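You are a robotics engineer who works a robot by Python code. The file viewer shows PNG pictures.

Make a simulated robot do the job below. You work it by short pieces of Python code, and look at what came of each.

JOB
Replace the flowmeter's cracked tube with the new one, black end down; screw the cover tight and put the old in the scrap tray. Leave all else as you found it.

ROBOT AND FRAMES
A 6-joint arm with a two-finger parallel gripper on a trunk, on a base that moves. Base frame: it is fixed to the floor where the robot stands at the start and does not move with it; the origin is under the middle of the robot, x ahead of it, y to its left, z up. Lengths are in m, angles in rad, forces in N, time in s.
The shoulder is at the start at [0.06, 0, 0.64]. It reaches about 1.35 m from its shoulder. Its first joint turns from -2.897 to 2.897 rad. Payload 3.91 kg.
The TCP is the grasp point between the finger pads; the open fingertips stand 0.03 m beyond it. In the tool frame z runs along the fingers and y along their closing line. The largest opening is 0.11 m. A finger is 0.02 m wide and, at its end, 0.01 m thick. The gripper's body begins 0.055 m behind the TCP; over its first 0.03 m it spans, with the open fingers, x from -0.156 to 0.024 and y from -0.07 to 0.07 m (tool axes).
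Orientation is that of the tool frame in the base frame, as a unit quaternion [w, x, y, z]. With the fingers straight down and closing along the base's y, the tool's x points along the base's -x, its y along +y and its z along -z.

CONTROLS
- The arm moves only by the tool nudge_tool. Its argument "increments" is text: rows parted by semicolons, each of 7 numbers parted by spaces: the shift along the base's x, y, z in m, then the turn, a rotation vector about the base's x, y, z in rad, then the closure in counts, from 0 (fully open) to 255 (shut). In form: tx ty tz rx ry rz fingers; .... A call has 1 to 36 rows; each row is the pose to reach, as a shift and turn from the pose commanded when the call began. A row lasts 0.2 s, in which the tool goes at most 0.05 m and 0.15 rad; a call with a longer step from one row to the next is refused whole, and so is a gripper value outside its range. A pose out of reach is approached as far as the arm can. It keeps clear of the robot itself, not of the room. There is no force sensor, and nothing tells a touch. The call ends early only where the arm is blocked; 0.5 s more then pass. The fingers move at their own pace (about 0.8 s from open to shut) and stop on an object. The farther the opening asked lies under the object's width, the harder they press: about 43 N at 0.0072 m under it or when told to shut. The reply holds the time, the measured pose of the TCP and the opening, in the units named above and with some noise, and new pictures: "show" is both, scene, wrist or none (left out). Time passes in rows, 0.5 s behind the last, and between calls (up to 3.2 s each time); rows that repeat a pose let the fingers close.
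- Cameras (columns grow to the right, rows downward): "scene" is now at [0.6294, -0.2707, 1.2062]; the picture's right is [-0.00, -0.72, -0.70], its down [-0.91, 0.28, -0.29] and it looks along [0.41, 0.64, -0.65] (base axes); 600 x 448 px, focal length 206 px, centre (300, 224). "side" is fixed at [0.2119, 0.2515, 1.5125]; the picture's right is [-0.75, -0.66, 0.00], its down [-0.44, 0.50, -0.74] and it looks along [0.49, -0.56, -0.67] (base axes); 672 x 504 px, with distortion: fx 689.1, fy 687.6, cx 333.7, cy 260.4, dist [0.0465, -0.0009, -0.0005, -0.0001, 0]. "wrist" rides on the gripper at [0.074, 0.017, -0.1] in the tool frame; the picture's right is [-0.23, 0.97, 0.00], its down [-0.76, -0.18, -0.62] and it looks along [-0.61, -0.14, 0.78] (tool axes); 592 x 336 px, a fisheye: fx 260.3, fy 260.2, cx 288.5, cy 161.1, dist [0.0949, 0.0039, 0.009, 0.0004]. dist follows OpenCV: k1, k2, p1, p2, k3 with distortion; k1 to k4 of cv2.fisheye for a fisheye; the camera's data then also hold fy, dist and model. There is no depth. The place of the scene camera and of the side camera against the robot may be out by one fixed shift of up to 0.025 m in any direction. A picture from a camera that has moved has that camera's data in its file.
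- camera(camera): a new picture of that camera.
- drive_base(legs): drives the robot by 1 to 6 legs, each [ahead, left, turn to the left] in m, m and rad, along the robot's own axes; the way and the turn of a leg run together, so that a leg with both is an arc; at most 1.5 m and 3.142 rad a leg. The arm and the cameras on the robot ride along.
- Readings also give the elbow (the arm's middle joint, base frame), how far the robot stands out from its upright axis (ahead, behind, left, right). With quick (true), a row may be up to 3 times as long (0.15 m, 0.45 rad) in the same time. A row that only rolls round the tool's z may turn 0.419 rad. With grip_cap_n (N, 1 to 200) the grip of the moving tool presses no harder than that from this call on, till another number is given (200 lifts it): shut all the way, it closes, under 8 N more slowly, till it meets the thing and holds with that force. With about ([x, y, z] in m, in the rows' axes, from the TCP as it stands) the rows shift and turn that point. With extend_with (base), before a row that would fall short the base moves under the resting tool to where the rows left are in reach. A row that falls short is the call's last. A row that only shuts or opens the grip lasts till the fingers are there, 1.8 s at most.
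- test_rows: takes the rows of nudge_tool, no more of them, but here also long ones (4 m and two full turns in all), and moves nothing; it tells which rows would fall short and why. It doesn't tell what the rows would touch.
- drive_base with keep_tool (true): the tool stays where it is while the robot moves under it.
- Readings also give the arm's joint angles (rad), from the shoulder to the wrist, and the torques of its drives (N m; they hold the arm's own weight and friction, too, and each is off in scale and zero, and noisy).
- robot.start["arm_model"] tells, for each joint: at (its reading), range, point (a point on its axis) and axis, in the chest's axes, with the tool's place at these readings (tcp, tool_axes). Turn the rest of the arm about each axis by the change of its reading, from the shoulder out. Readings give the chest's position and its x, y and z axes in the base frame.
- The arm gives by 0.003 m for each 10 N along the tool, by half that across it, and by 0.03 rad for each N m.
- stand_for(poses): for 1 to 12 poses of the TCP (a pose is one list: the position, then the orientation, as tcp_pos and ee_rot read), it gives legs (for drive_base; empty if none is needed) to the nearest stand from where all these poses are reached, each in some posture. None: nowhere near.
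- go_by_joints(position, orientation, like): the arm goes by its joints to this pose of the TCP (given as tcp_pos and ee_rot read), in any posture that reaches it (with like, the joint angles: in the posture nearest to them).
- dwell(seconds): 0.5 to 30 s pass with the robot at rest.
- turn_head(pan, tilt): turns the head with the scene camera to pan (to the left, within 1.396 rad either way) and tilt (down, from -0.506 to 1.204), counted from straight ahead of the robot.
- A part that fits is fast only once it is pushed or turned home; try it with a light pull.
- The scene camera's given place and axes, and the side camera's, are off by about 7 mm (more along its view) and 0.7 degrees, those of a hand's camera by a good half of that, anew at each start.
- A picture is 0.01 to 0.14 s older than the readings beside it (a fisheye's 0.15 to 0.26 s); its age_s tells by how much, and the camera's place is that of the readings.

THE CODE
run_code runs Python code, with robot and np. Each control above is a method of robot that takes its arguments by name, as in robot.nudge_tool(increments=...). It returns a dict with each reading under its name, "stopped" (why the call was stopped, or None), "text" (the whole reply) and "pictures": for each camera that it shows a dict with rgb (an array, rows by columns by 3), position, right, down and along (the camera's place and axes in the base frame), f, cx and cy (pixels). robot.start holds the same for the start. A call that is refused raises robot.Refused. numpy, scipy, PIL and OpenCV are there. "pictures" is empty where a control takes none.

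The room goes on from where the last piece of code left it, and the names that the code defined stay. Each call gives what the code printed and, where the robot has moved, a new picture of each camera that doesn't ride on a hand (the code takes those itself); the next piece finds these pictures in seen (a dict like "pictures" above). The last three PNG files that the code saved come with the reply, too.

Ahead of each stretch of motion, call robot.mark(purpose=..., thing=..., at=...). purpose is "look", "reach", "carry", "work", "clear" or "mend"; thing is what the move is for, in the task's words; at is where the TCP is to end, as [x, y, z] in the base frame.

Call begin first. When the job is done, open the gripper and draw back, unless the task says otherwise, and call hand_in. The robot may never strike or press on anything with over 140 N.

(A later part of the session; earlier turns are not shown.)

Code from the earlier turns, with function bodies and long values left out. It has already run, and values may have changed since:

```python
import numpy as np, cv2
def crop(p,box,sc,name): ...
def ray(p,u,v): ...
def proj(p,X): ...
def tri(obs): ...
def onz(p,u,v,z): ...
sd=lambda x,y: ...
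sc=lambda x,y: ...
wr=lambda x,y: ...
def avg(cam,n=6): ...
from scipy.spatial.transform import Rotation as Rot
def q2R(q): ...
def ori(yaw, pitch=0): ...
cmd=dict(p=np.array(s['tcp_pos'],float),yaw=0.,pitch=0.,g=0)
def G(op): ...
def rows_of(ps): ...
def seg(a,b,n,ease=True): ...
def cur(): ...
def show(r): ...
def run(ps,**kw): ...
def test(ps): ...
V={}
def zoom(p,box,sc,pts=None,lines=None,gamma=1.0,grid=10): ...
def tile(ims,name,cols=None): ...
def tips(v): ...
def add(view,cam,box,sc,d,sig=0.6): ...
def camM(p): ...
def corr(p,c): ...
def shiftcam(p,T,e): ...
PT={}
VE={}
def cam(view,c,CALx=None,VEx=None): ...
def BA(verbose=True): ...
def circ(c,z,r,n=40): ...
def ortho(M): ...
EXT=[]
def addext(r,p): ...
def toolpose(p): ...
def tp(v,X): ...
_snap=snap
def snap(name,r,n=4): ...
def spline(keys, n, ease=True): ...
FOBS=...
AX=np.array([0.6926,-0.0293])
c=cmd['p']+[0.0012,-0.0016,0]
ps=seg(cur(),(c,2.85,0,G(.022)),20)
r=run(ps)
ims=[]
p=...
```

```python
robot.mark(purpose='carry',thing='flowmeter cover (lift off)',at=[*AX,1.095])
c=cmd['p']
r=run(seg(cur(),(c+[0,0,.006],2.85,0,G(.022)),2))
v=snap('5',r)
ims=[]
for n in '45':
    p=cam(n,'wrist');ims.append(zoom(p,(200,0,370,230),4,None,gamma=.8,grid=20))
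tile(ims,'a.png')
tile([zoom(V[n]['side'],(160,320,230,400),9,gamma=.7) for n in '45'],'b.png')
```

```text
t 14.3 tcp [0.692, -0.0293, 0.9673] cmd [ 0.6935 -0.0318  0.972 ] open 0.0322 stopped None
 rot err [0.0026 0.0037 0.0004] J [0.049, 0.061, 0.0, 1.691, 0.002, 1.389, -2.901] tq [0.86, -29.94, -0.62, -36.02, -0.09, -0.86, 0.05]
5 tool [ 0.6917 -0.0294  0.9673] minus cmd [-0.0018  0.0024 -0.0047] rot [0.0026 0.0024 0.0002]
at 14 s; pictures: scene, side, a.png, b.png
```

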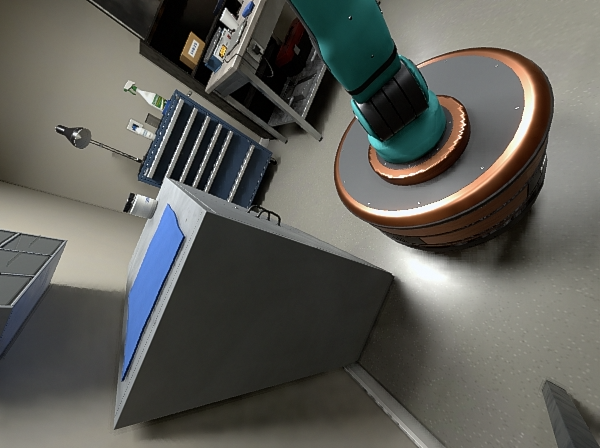

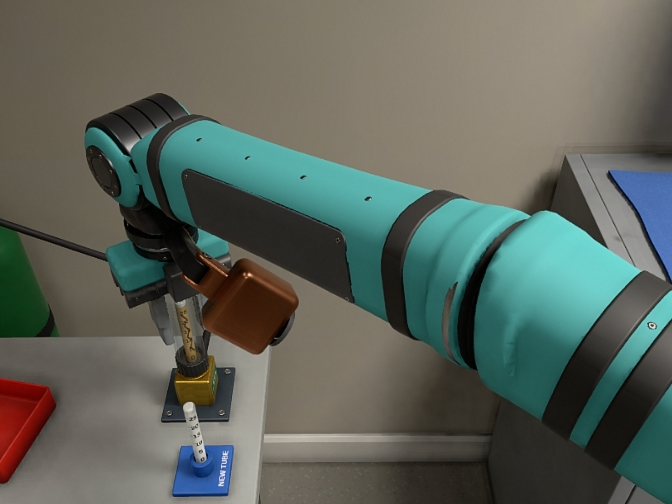

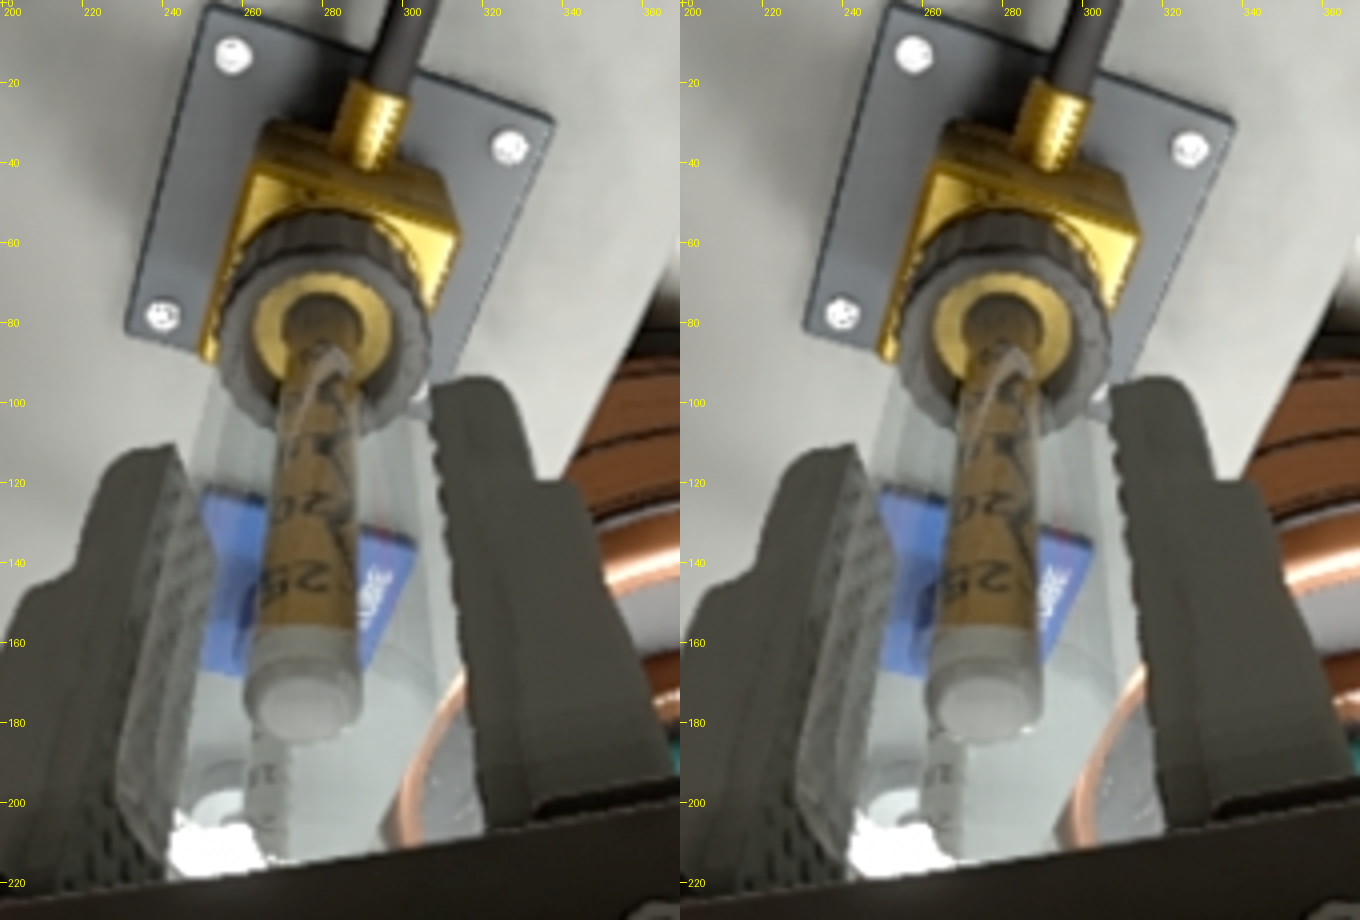

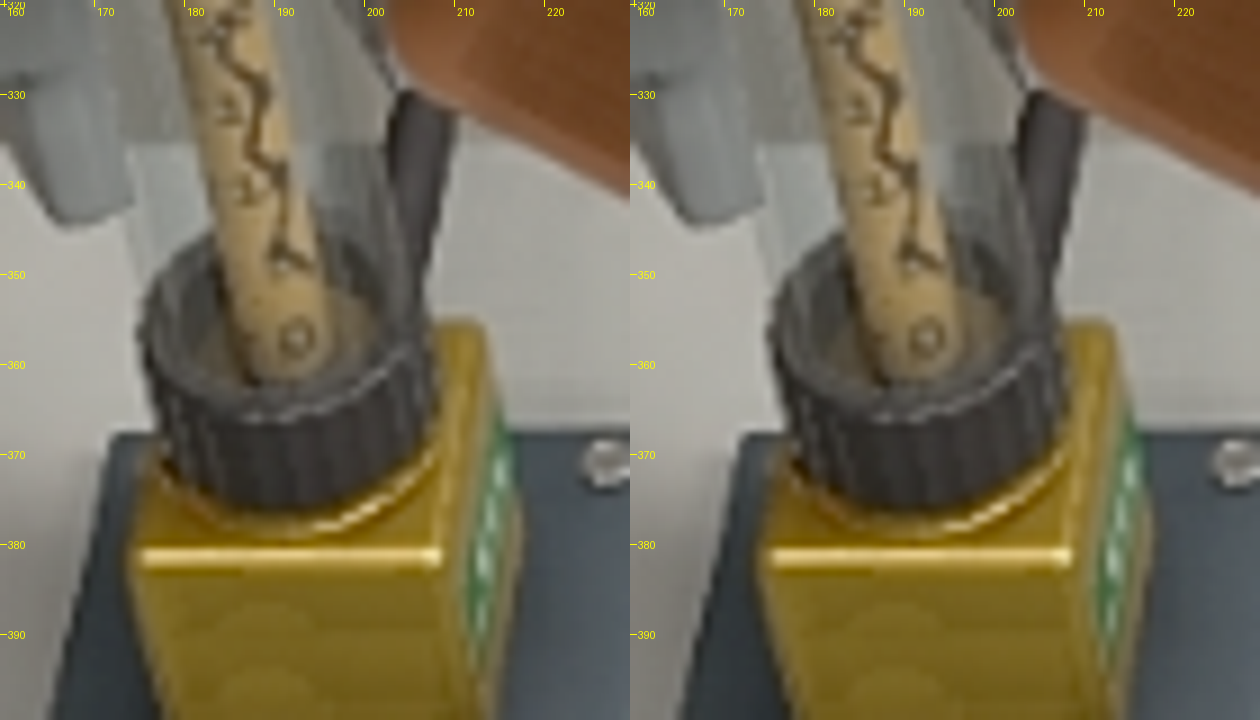

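```python
robot.mark(purpose='work',thing='flowmeter cover (unscrew)',at=[*AX,0.967])
c=np.array([0.6937,-0.0314,0.9662])
ps=[(c,2.85,0,G(.022)),(c,2.85,0,G(.047))]
ps+=seg(ps[-1],(c,-2.95,0,G(.047)),18)
ps+=[(c,-2.95,0,G(.022))]
print(np.diff([q[1] for q in ps]).min())
r=run(ps)
v=snap('6',r)
c2=c+[0,0,.003]
ps=[(c2,-2.85,0,G(.022))]
ps+=seg(ps[-1],(c2,0.54,0,G(.022)),12)
r=run(ps)
v=snap('7',r)
ims=[]
for n in '67':
    p=cam(n,'wrist');ims.append(zoom(p,(200,0,370,230),4,None,gamma=.8,grid=20))
tile(ims,'a.png')
tile([zoom(V[n]['side'],(160,320,230,400),9,gamma=.7) for n in '67'],'b.png')
```

```text
-0.40178326474622805
t 19.3 tcp [0.6933, -0.0317, 0.9658] cmd [ 0.6937 -0.0314  0.9662] open 0.0322 stopped None
 rot err [ 0.0002 -0.002   0.0028] J [0.047, 0.061, 0.0, 1.691, 0.0, 1.384, 2.901] tq [1.07, -26.14, -0.54, -25.94, -0.07, 0.23, 0.17]
6 tool [ 0.6925 -0.0306  0.9668] minus cmd [-0.0012  0.0008  0.0006] rot [ 0.0006 -0.0005  0.0012]
t 22.5 tcp [0.693, -0.03, 0.9686] cmd [ 0.6937 -0.0314  0.9692] open 0.0322 stopped None
 rot err [-0.0019 -0.0005 -0.0035] J [0.049, 0.061, 0.0, 1.689, 0.0, 1.388, -0.585] tq [1.38, -29.03, -0.57, -31.54, -0.15, -0.25, 0.03]
7 tool [ 0.6926 -0.0295  0.9689] minus cmd [-0.0011  0.0019 -0.0003] rot [ 0.0001  0.0007 -0.0041]
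at 23 s; pictures: scene, side, a.png, b.png
```

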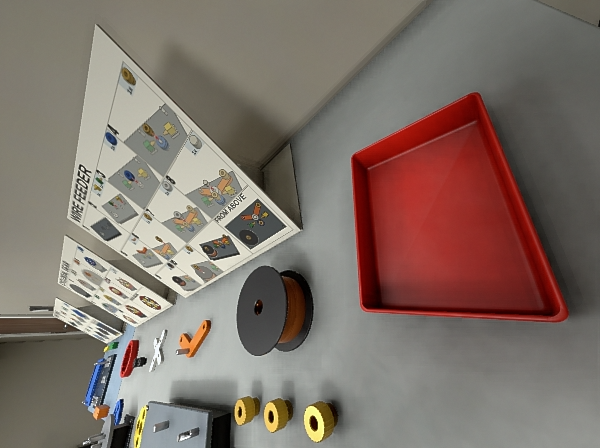

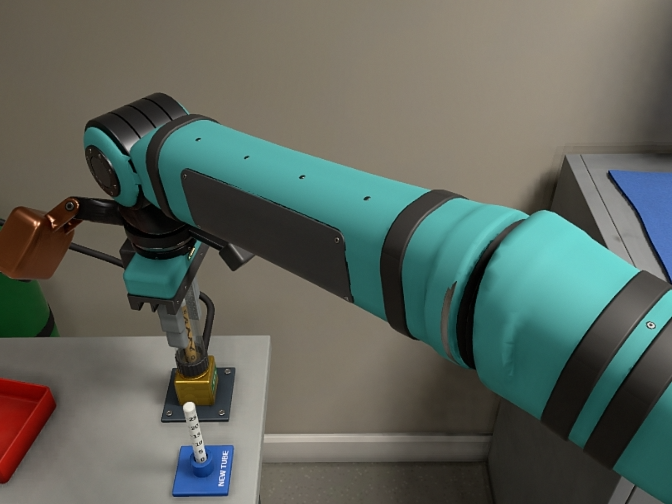

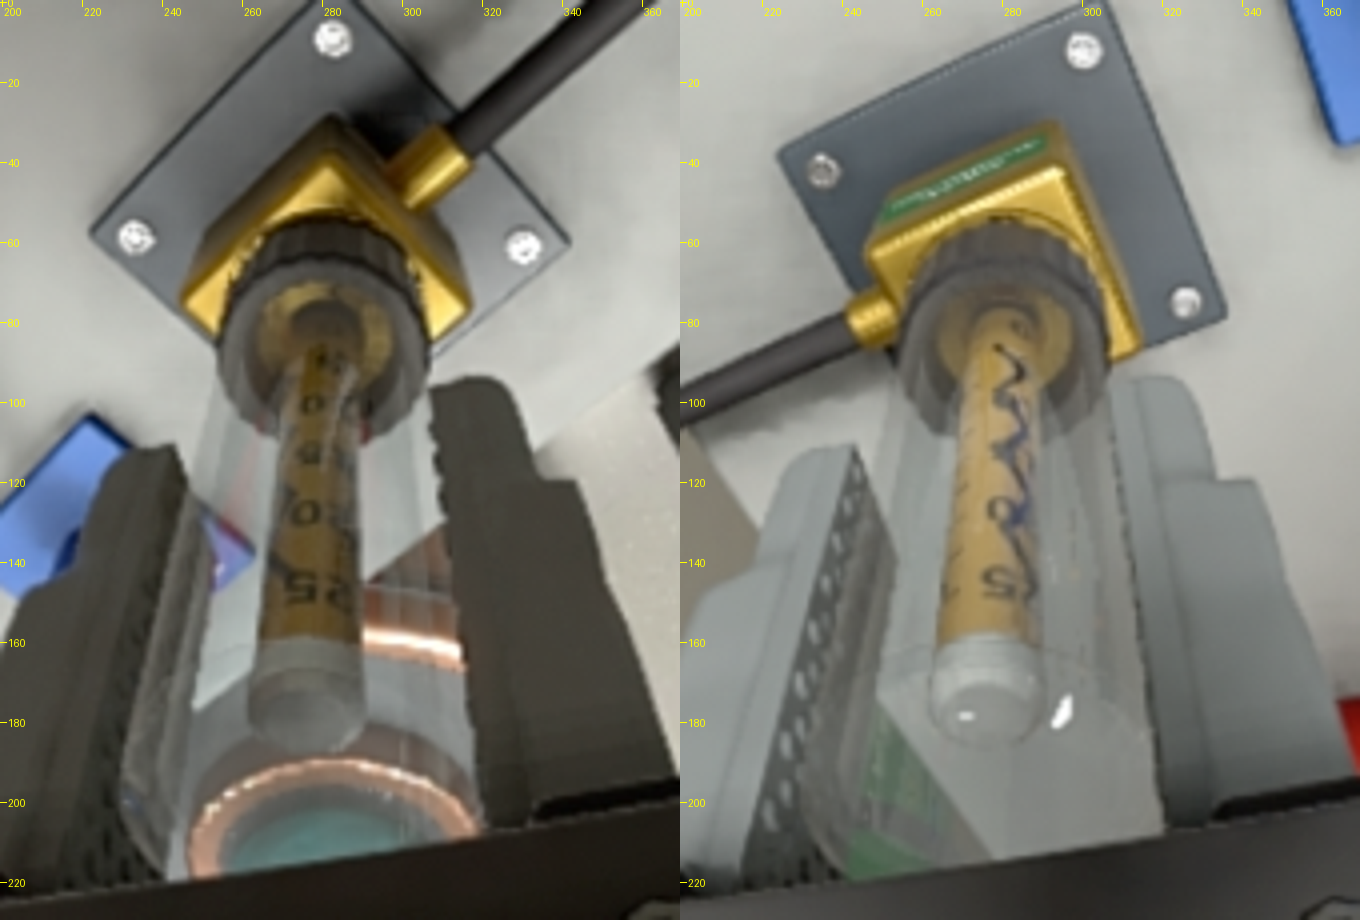

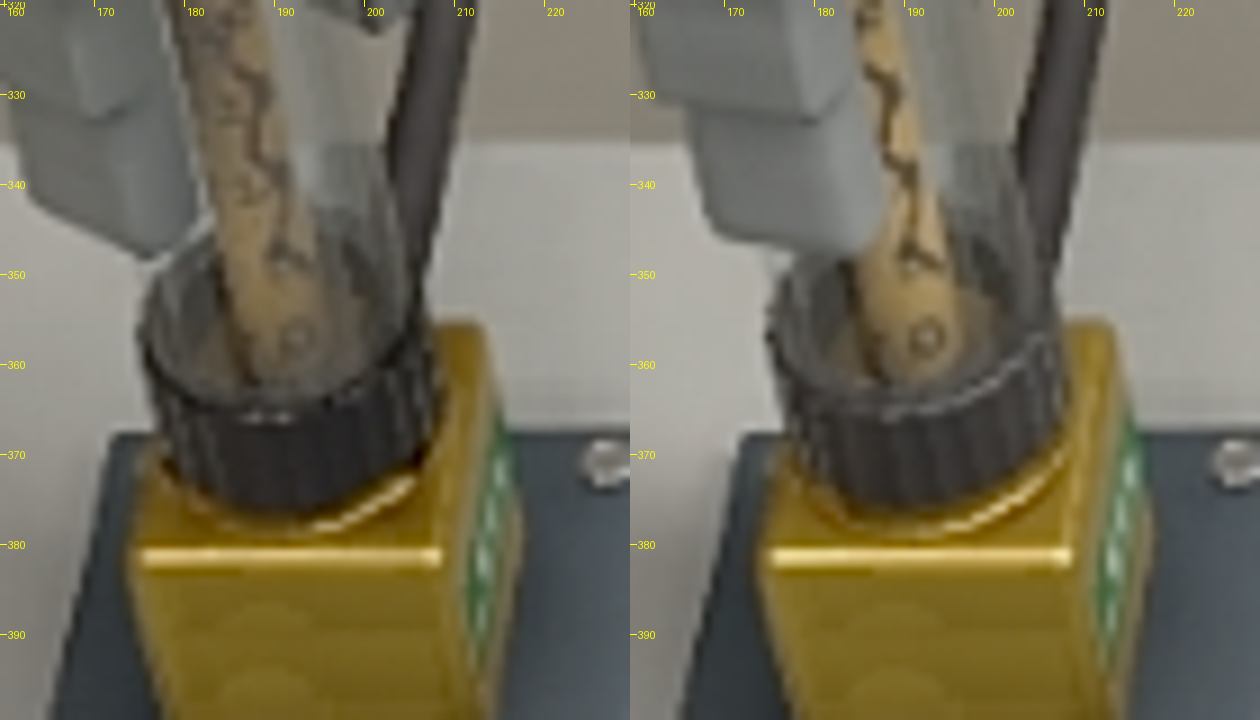

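```python
c2=cmd['p'].copy()
r=run(seg(cur(),(c2,2.85,0,G(.022)),8))
v=snap('8',r)
ims=[]
for n in '58':
    p=cam(n,'wrist');ims.append(zoom(p,(200,0,370,230),4,None,gamma=.8,grid=20))
tile(ims,'a.png')
tile([zoom(V[n]['side'],(160,320,230,400),9,gamma=.7) for n in '58'],'b.png')
def shift(a,b,box):
    A=cv2.cvtColor(a['rgb'],cv2.COLOR_RGB2GRAY).astype(np.float32);B=cv2.cvtColor(b['rgb'],cv2.COLOR_RGB2GRAY).astype(np.float32)
    T=A[box[1]:box[3],box[0]:box[2]];M=np.array([[1,0,box[0]],[0,1,box[1]]],np.float32)
    cc,M=cv2.findTransformECC(T,B,M,cv2.MOTION_TRANSLATION,(3,100,1e-6),None,3);return M[:,2]-box[:2],round(cc,3)
for n in '45678': print(n,shift(V['3']['side'],V[n]['side'],(80,90,190,200)))
```

```text
t 24.7 tcp [0.693, -0.0299, 0.9691] cmd [ 0.6937 -0.0314  0.9692] open 0.0322 stopped None
 rot err [-0.     -0.     -0.0015] J [0.047, 0.061, 0.0, 1.689, 0.0, 1.388, -2.896] tq [0.19, -28.75, -0.38, -31.19, 0.01, 0.03, 0.05]
8 tool [ 0.6931 -0.0307  0.969 ] minus cmd [-0.0006  0.0007 -0.0002] rot [-0.0002 -0.0011 -0.0043]
4 (array([-0.302 , -1.3386]), 0.991)
5 (array([-0.5171, -1.3312]), 0.991)
6 (array([-0.6557, -0.758 ]), 0.999)
7 (array([-1.3495, -1.6883]), 0.989)
8 (array([-1.1151, -2.1552]), 0.991)
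at 25 s; pictures: scene, side, a.png, b.png
```

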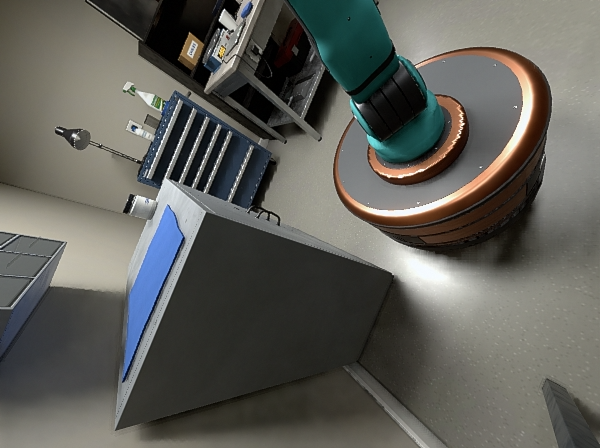

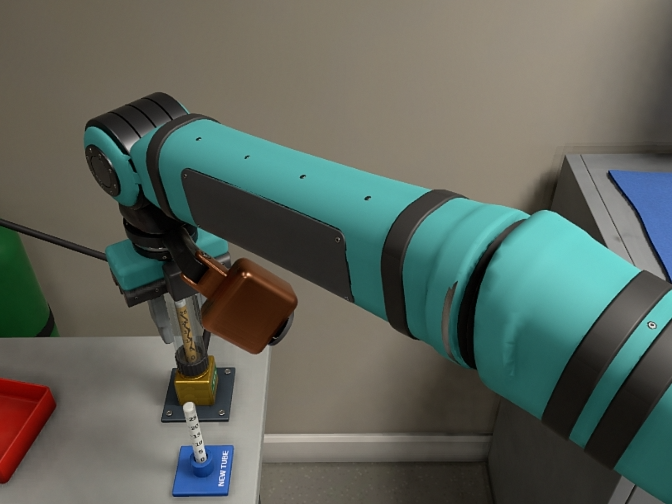

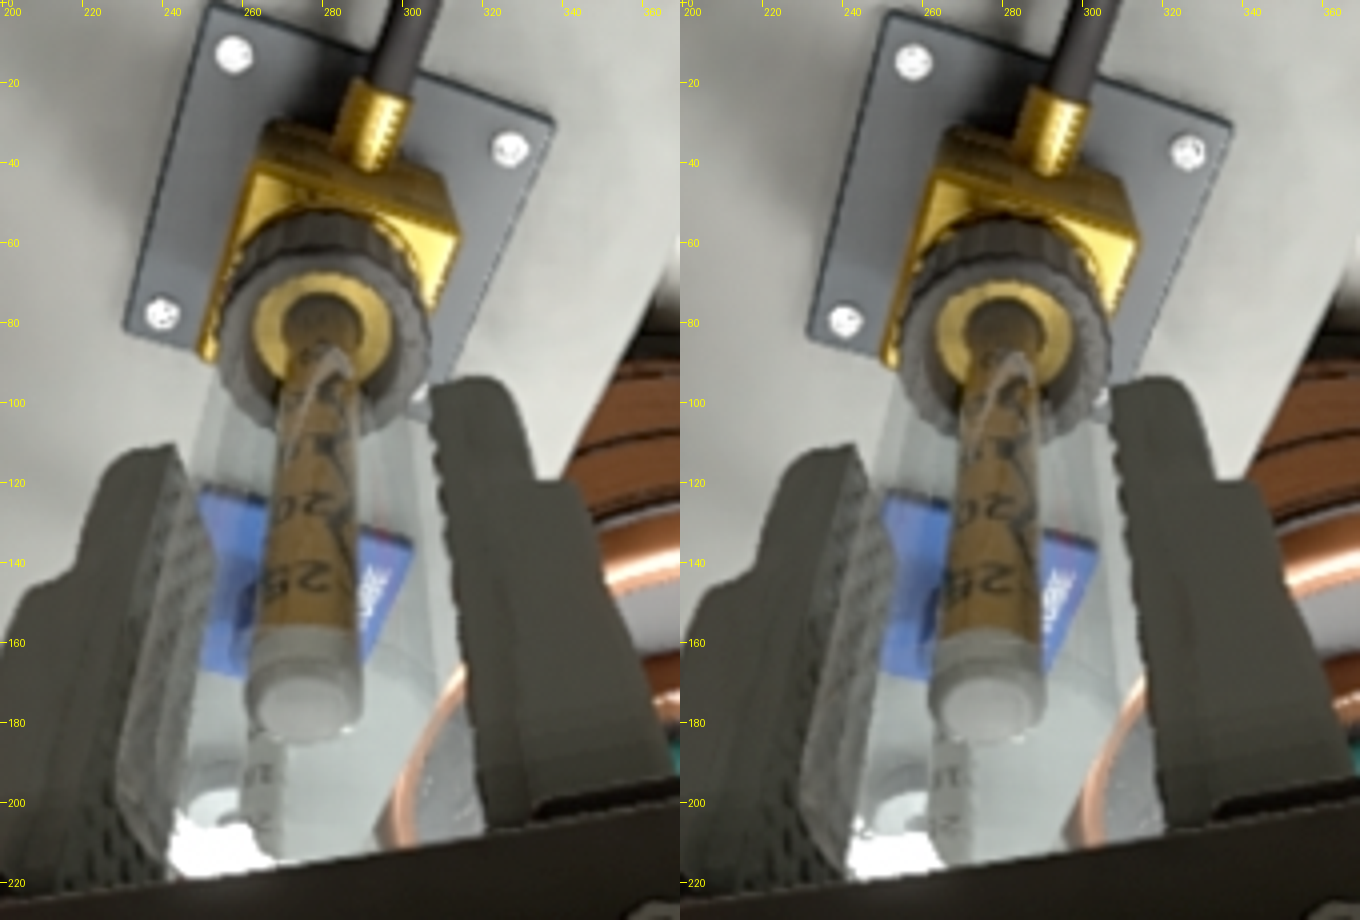

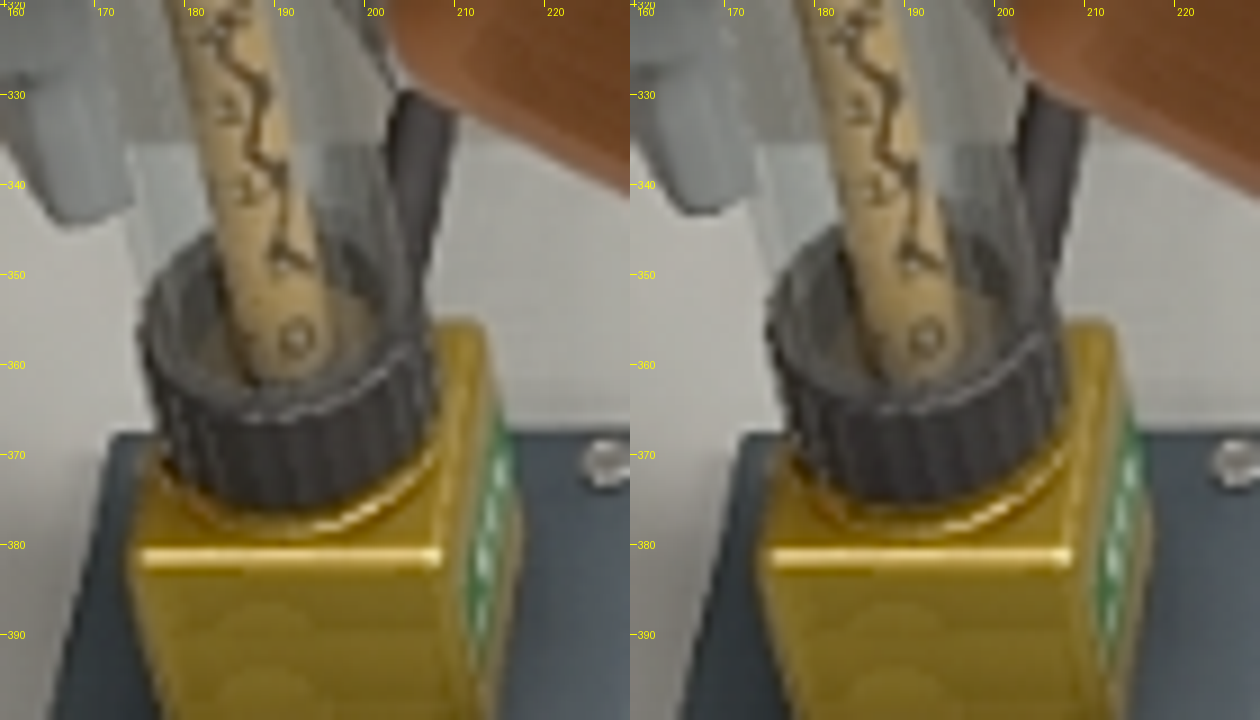

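```python
robot.mark(purpose='carry',thing='flowmeter cover (lift off)',at=[*AX,1.095])
r=run([(cmd['p']+[0,0,.004],2.85,0,G(.022))])
v=snap('9',r)
tile([zoom(V[n]['side'],(160,320,230,400),9,gamma=.7) for n in '89'],'b.png')
print(shift(V['8']['side'],V['9']['side'],(80,90,190,200)),shift(V['8']['side'],V['9']['side'],(176,362,206,375)))
```

```text
t 25.3 tcp [0.693, -0.03, 0.9691] cmd [ 0.6937 -0.0314  0.9732] open 0.0322 stopped None
 rot err [-0.     -0.     -0.0015] J [0.047, 0.061, 0.0, 1.689, 0.0, 1.388, -2.896] tq [0.48, -34.54, -0.43, -37.63, 0.08, -0.36, 0.08]
9 tool [ 0.6931 -0.0306  0.9691] minus cmd [-0.0006  0.0008 -0.0041] rot [-0.0001 -0.0006 -0.0039]
(array([-0.0794, -0.0941]), 1.0) (array([ 0.198 , -0.2187]), 0.975)
at 25 s; pictures: scene, side, b.png
```

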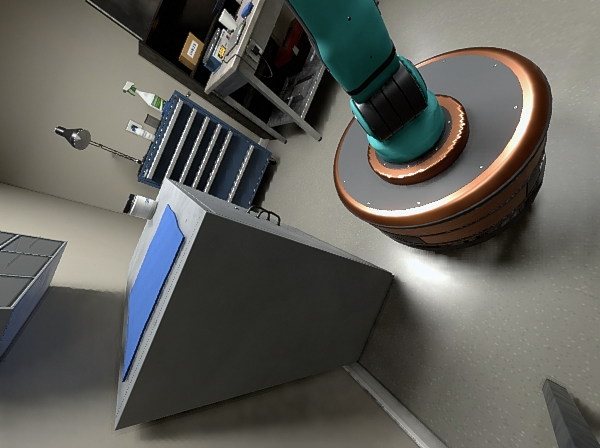

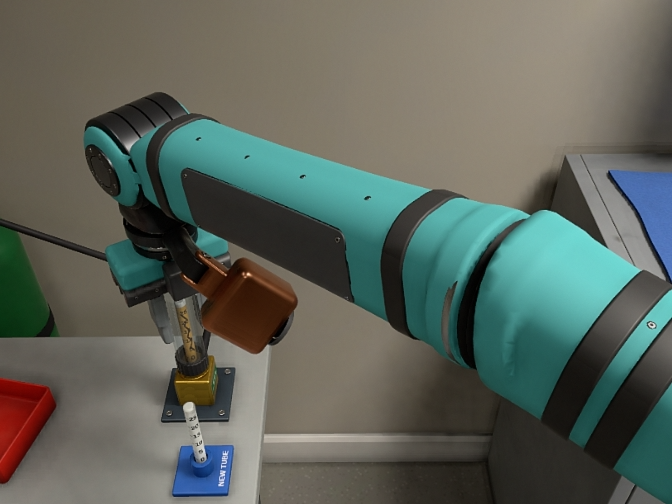

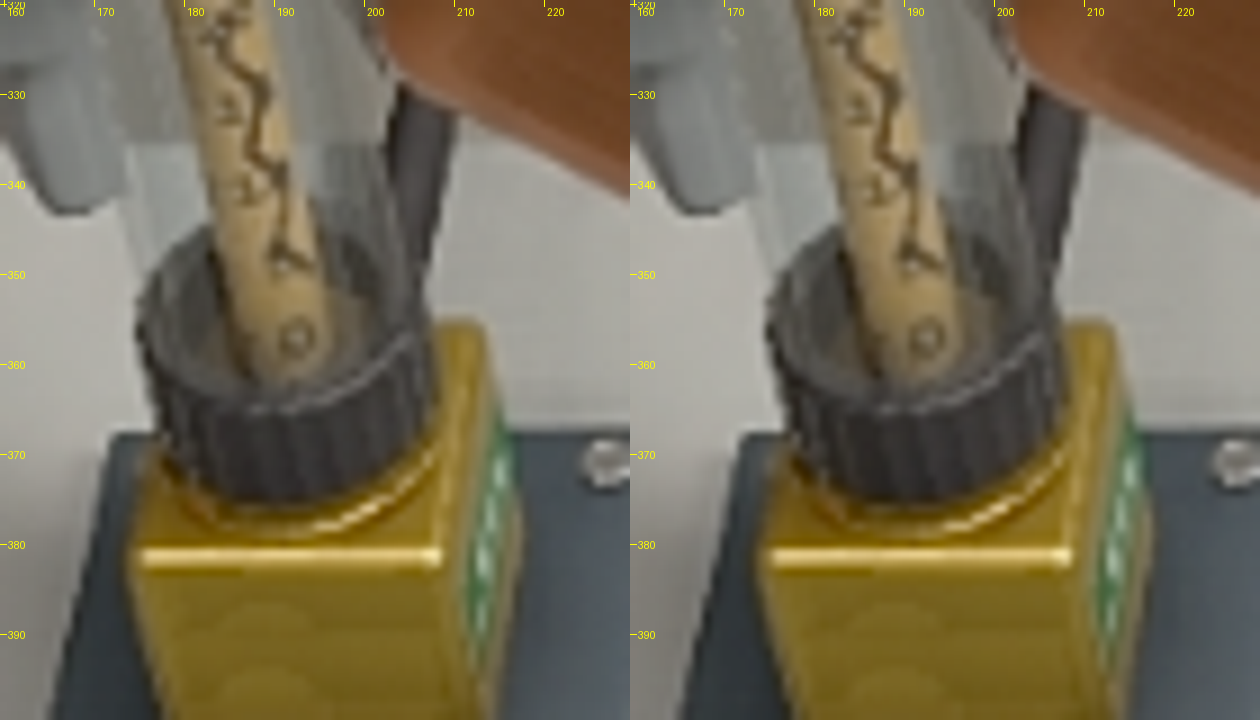

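```python
robot.mark(purpose='work',thing='flowmeter cover (unscrew)',at=[*AX,0.968])
c=np.array([0.6937,-0.0314,0.9672])
ps=[(c+[0,0,.001],2.85,0,G(.022)),(c+[0,0,.001],2.85,0,G(.047))]
ps+=seg(ps[-1],(c+[0,0,.001],-2.95,0,G(.047)),18)
ps+=[(c+[0,0,.001],-2.95,0,G(.022))]
r=run(ps)
v=snap('10',r)
c2=c+[0,0,.0055]
ps=[(c2,-2.85,0,G(.022))]
ps+=seg(ps[-1],(c2,0.54,0,G(.022)),12)
r=run(ps)
v=snap('11',r)
tile([zoom(V[n]['side'],(160,320,230,400),9,gamma=.7) for n in ('10','11')],'b.png')
print(shift(V['10']['side'],V['11']['side'],(80,90,190,200)))
```

```text
t 30.3 tcp [0.693, -0.0305, 0.9684] cmd [ 0.6937 -0.0314  0.9682] open 0.0322 stopped None
 rot err [0.     0.     0.0008] J [0.047, 0.063, 0.0, 1.688, 0.0, 1.389, 2.904] tq [0.52, -25.79, -0.54, -26.34, -0.2, 0.08, 0.07]
10 tool [ 0.6921 -0.0311  0.9693] minus cmd [-0.0016  0.0003  0.0011] rot [-0.0001  0.0004 -0.0006]
t 33.6 tcp [0.6919, -0.0324, 0.9697] cmd [ 0.6937 -0.0314  0.9727] open 0.0321 stopped None
 rot err [-0.0019 -0.0005 -0.0015] J [0.049, 0.059, 0.0, 1.688, 0.0, 1.389, -0.586] tq [0.56, -33.56, -0.47, -35.17, -0.05, -0.12, 0.22]
11 tool [ 0.6929 -0.029   0.9699] minus cmd [-0.0008  0.0024 -0.0028] rot [ 0.0019  0.0002 -0.0004]
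(array([-0.0133, -1.0185]), 0.981)
at 34 s; pictures: scene, side, b.png
```

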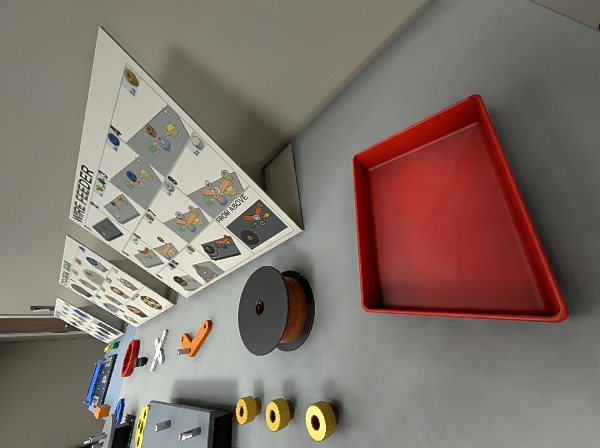

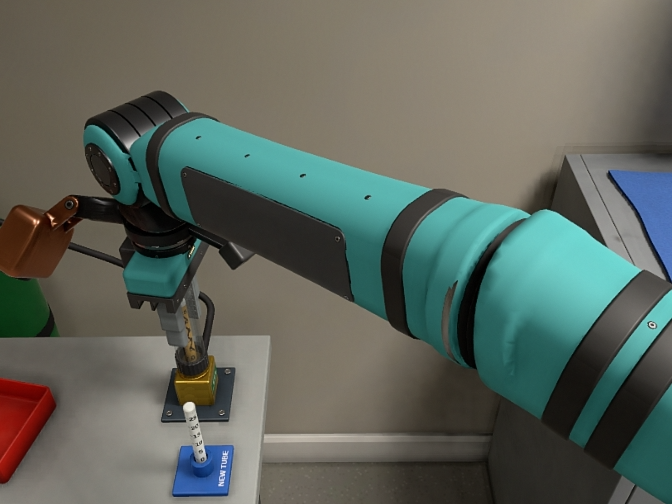

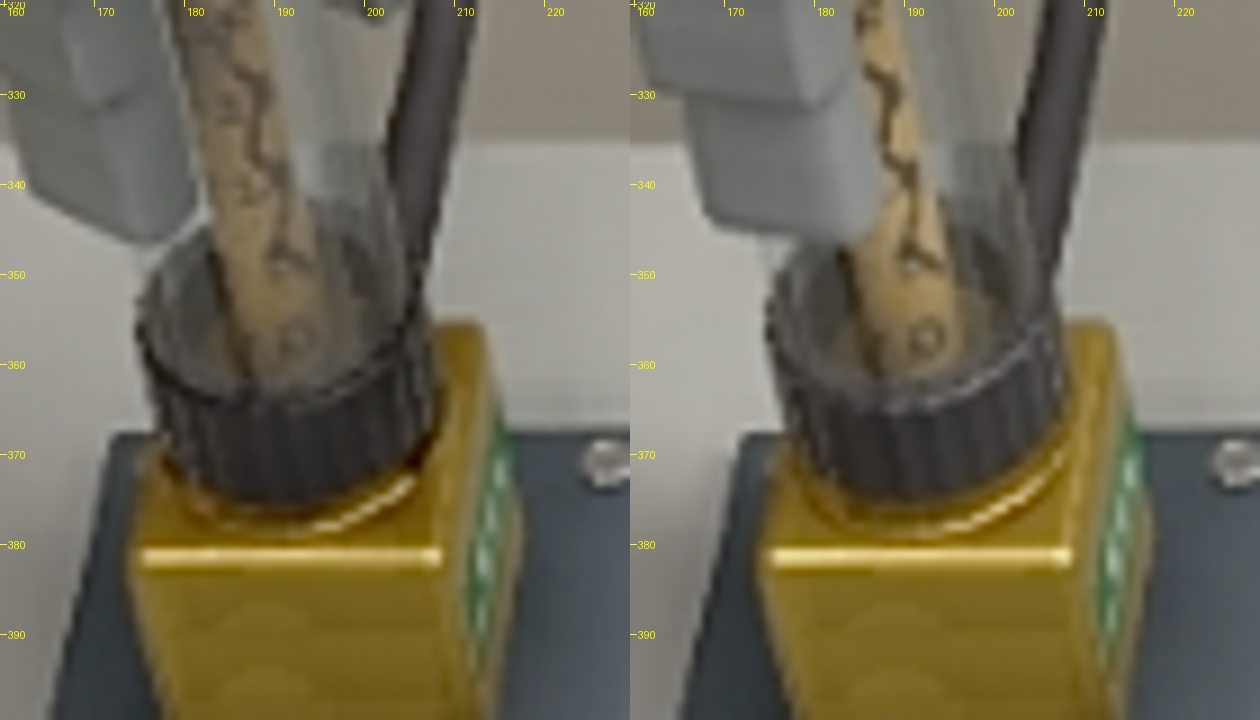

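```python
c2=cmd['p'].copy()
r=run(seg(cur(),(c2,2.85,0,G(.022)),8))
v=snap('12',r)
tile([zoom(V[n]['side'],(160,320,230,400),9,gamma=.7) for n in ('4','12')],'b.png')
print(shift(V['10']['side'],V['12']['side'],(80,90,190,200)),shift(V['4']['side'],V['12']['side'],(176,362,206,375)))
```

```text
t 35.8 tcp [0.6918, -0.0323, 0.9702] cmd [ 0.6937 -0.0314  0.9727] open 0.0321 stopped None
 rot err [-0.     -0.      0.0004] J [0.047, 0.061, 0.0, 1.686, 0.0, 1.393, -2.899] tq [0.35, -30.55, -0.68, -33.98, 0.05, 0.14, 0.02]
12 tool [ 0.6929 -0.0311  0.9704] minus cmd [-0.0008  0.0003 -0.0023] rot [0.0005 0.0007 0.0015]
(array([-0.3588, -1.4711]), 0.987) (array([ 0.2134, -1.2599]), 0.908)
at 36 s; pictures: scene, side, b.png
```

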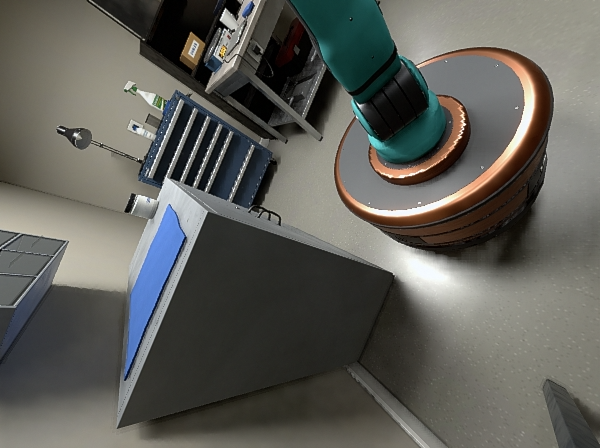

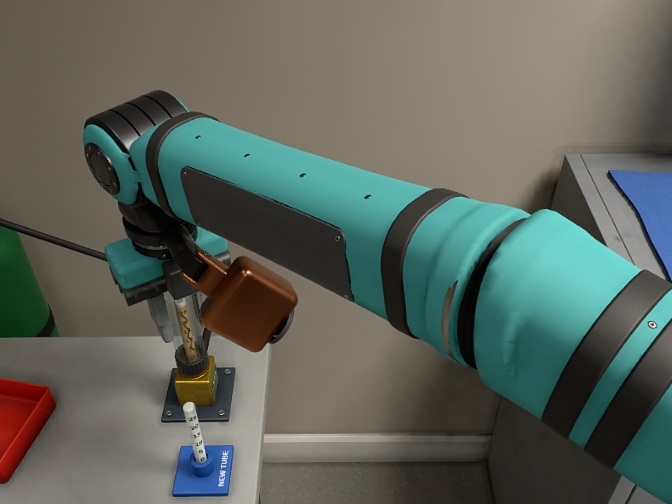

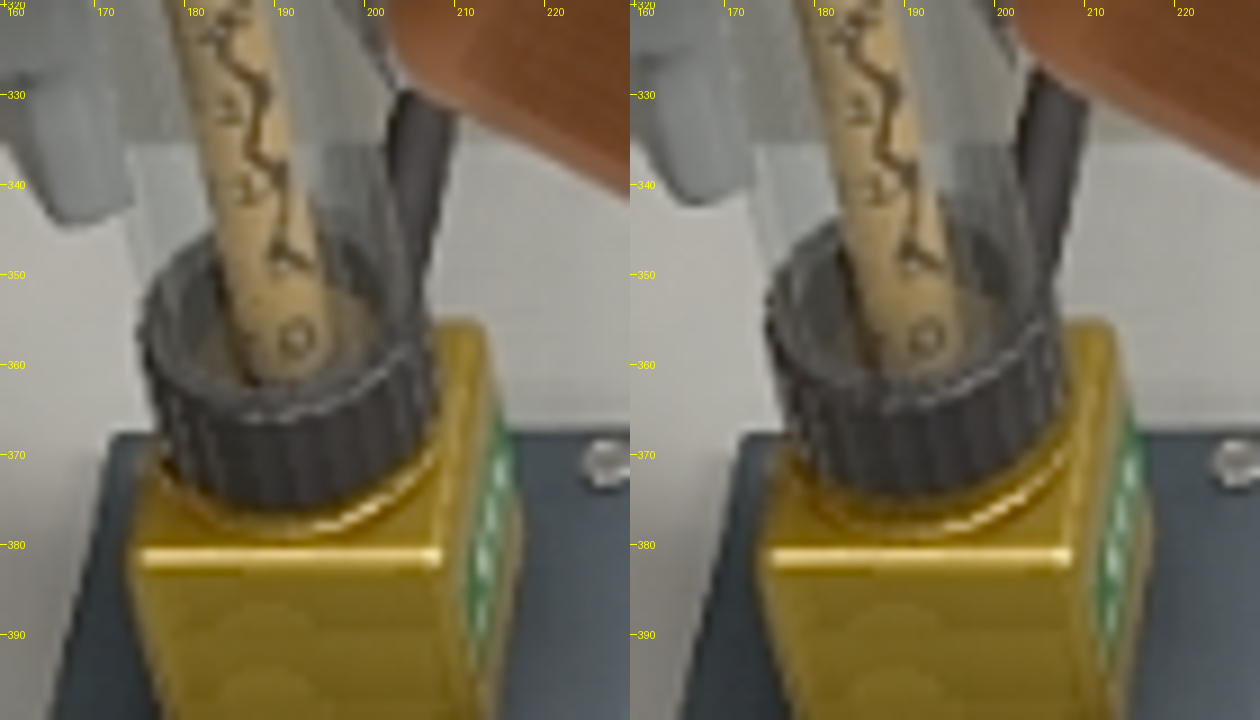

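```python
c=np.array([0.6937,-0.0314,0.9692])
ps=[(c,2.85,0,G(.022)),(c,2.85,0,G(.047))]
ps+=seg(ps[-1],(c,-2.95,0,G(.047)),18)
ps+=[(c,-2.95,0,G(.022))]
r=run(ps)
v=snap('13',r)
c2=c+[0,0,.005]
ps=[(c2,-2.85,0,G(.022))]
ps+=seg(ps[-1],(c2,0.54,0,G(.022)),12)
r=run(ps)
v=snap('14',r)
tile([zoom(V[n]['side'],(160,320,230,400),9,gamma=.7) for n in ('13','14')],'b.png')
print(shift(V['13']['side'],V['14']['side'],(80,90,190,200)))
```

```text
t 40.8 tcp [0.6918, -0.0323, 0.9694] cmd [ 0.6937 -0.0314  0.9692] open 0.0321 stopped None
 rot err [-0.0004  0.004   0.0008] J [0.047, 0.063, 0.0, 1.686, 0.0, 1.395, 2.901] tq [-0.01, -25.25, -0.66, -27.0, 0.24, 0.26, 0.02]
13 tool [ 0.6931 -0.0313  0.9698] minus cmd [-0.0006  0.0001  0.0006] rot [0.0001 0.0059 0.0011]
t 44.1 tcp [0.6939, -0.0308, 0.975] cmd [ 0.6937 -0.0314  0.9742] open 0.0321 stopped None
 rot err [ 0.      0.     -0.0015] J [0.049, 0.061, 0.0, 1.677, 0.002, 1.4, -0.586] tq [1.01, -26.82, -0.4, -27.75, -0.05, -0.33, 0.15]
14 tool [ 0.6927 -0.0298  0.9756] minus cmd [-0.001   0.0016  0.0014] rot [ 0.0011 -0.0001 -0.0017]
(array([ 0.1547, -5.7106]), 0.976)
at 44 s; pictures: scene, side, b.png
```

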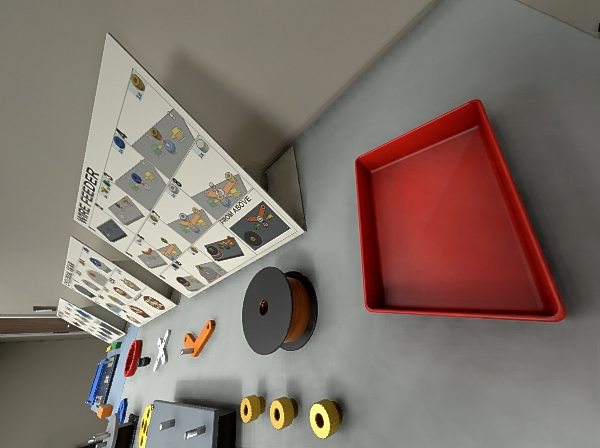

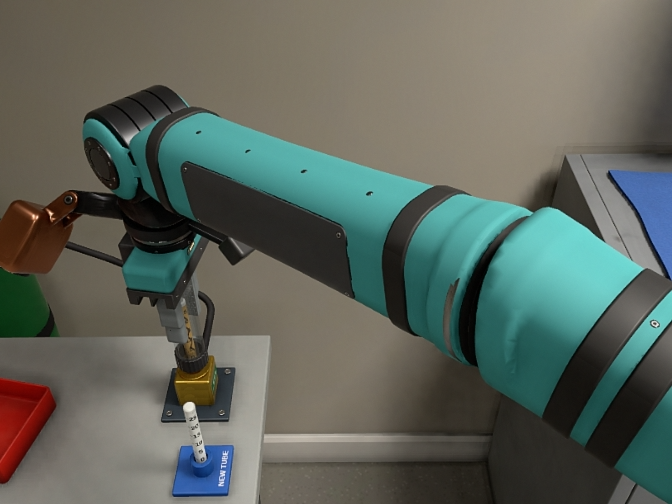

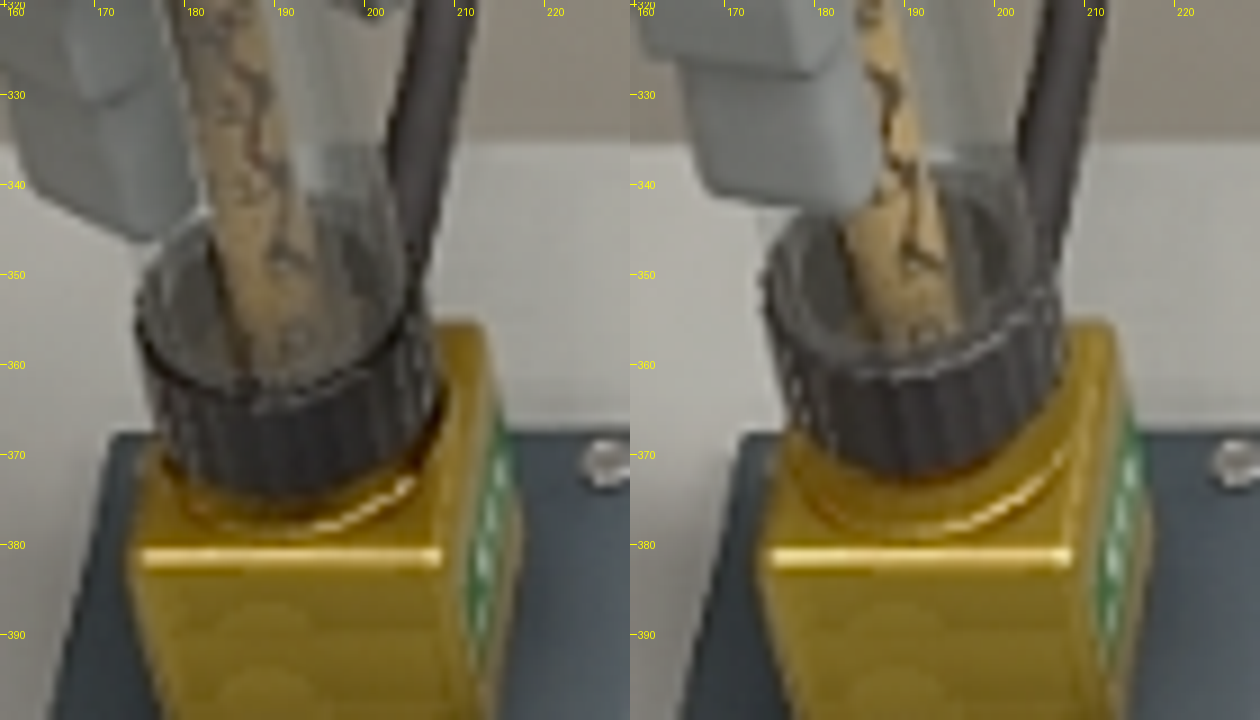

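```python
zoom(V['14']['scene'],(280,0,600,448),3,gamma=.8,grid=20).save('a.png')
zoom(V['14']['wrist'],(150,0,592,230),3,gamma=.8,grid=20).save('b.png')
zoom(V['0']['side'],(0,320,120,504),6,gamma=.8).save('c.png')
```

```text
at 44 s; pictures: a.png, b.png, c.png
```

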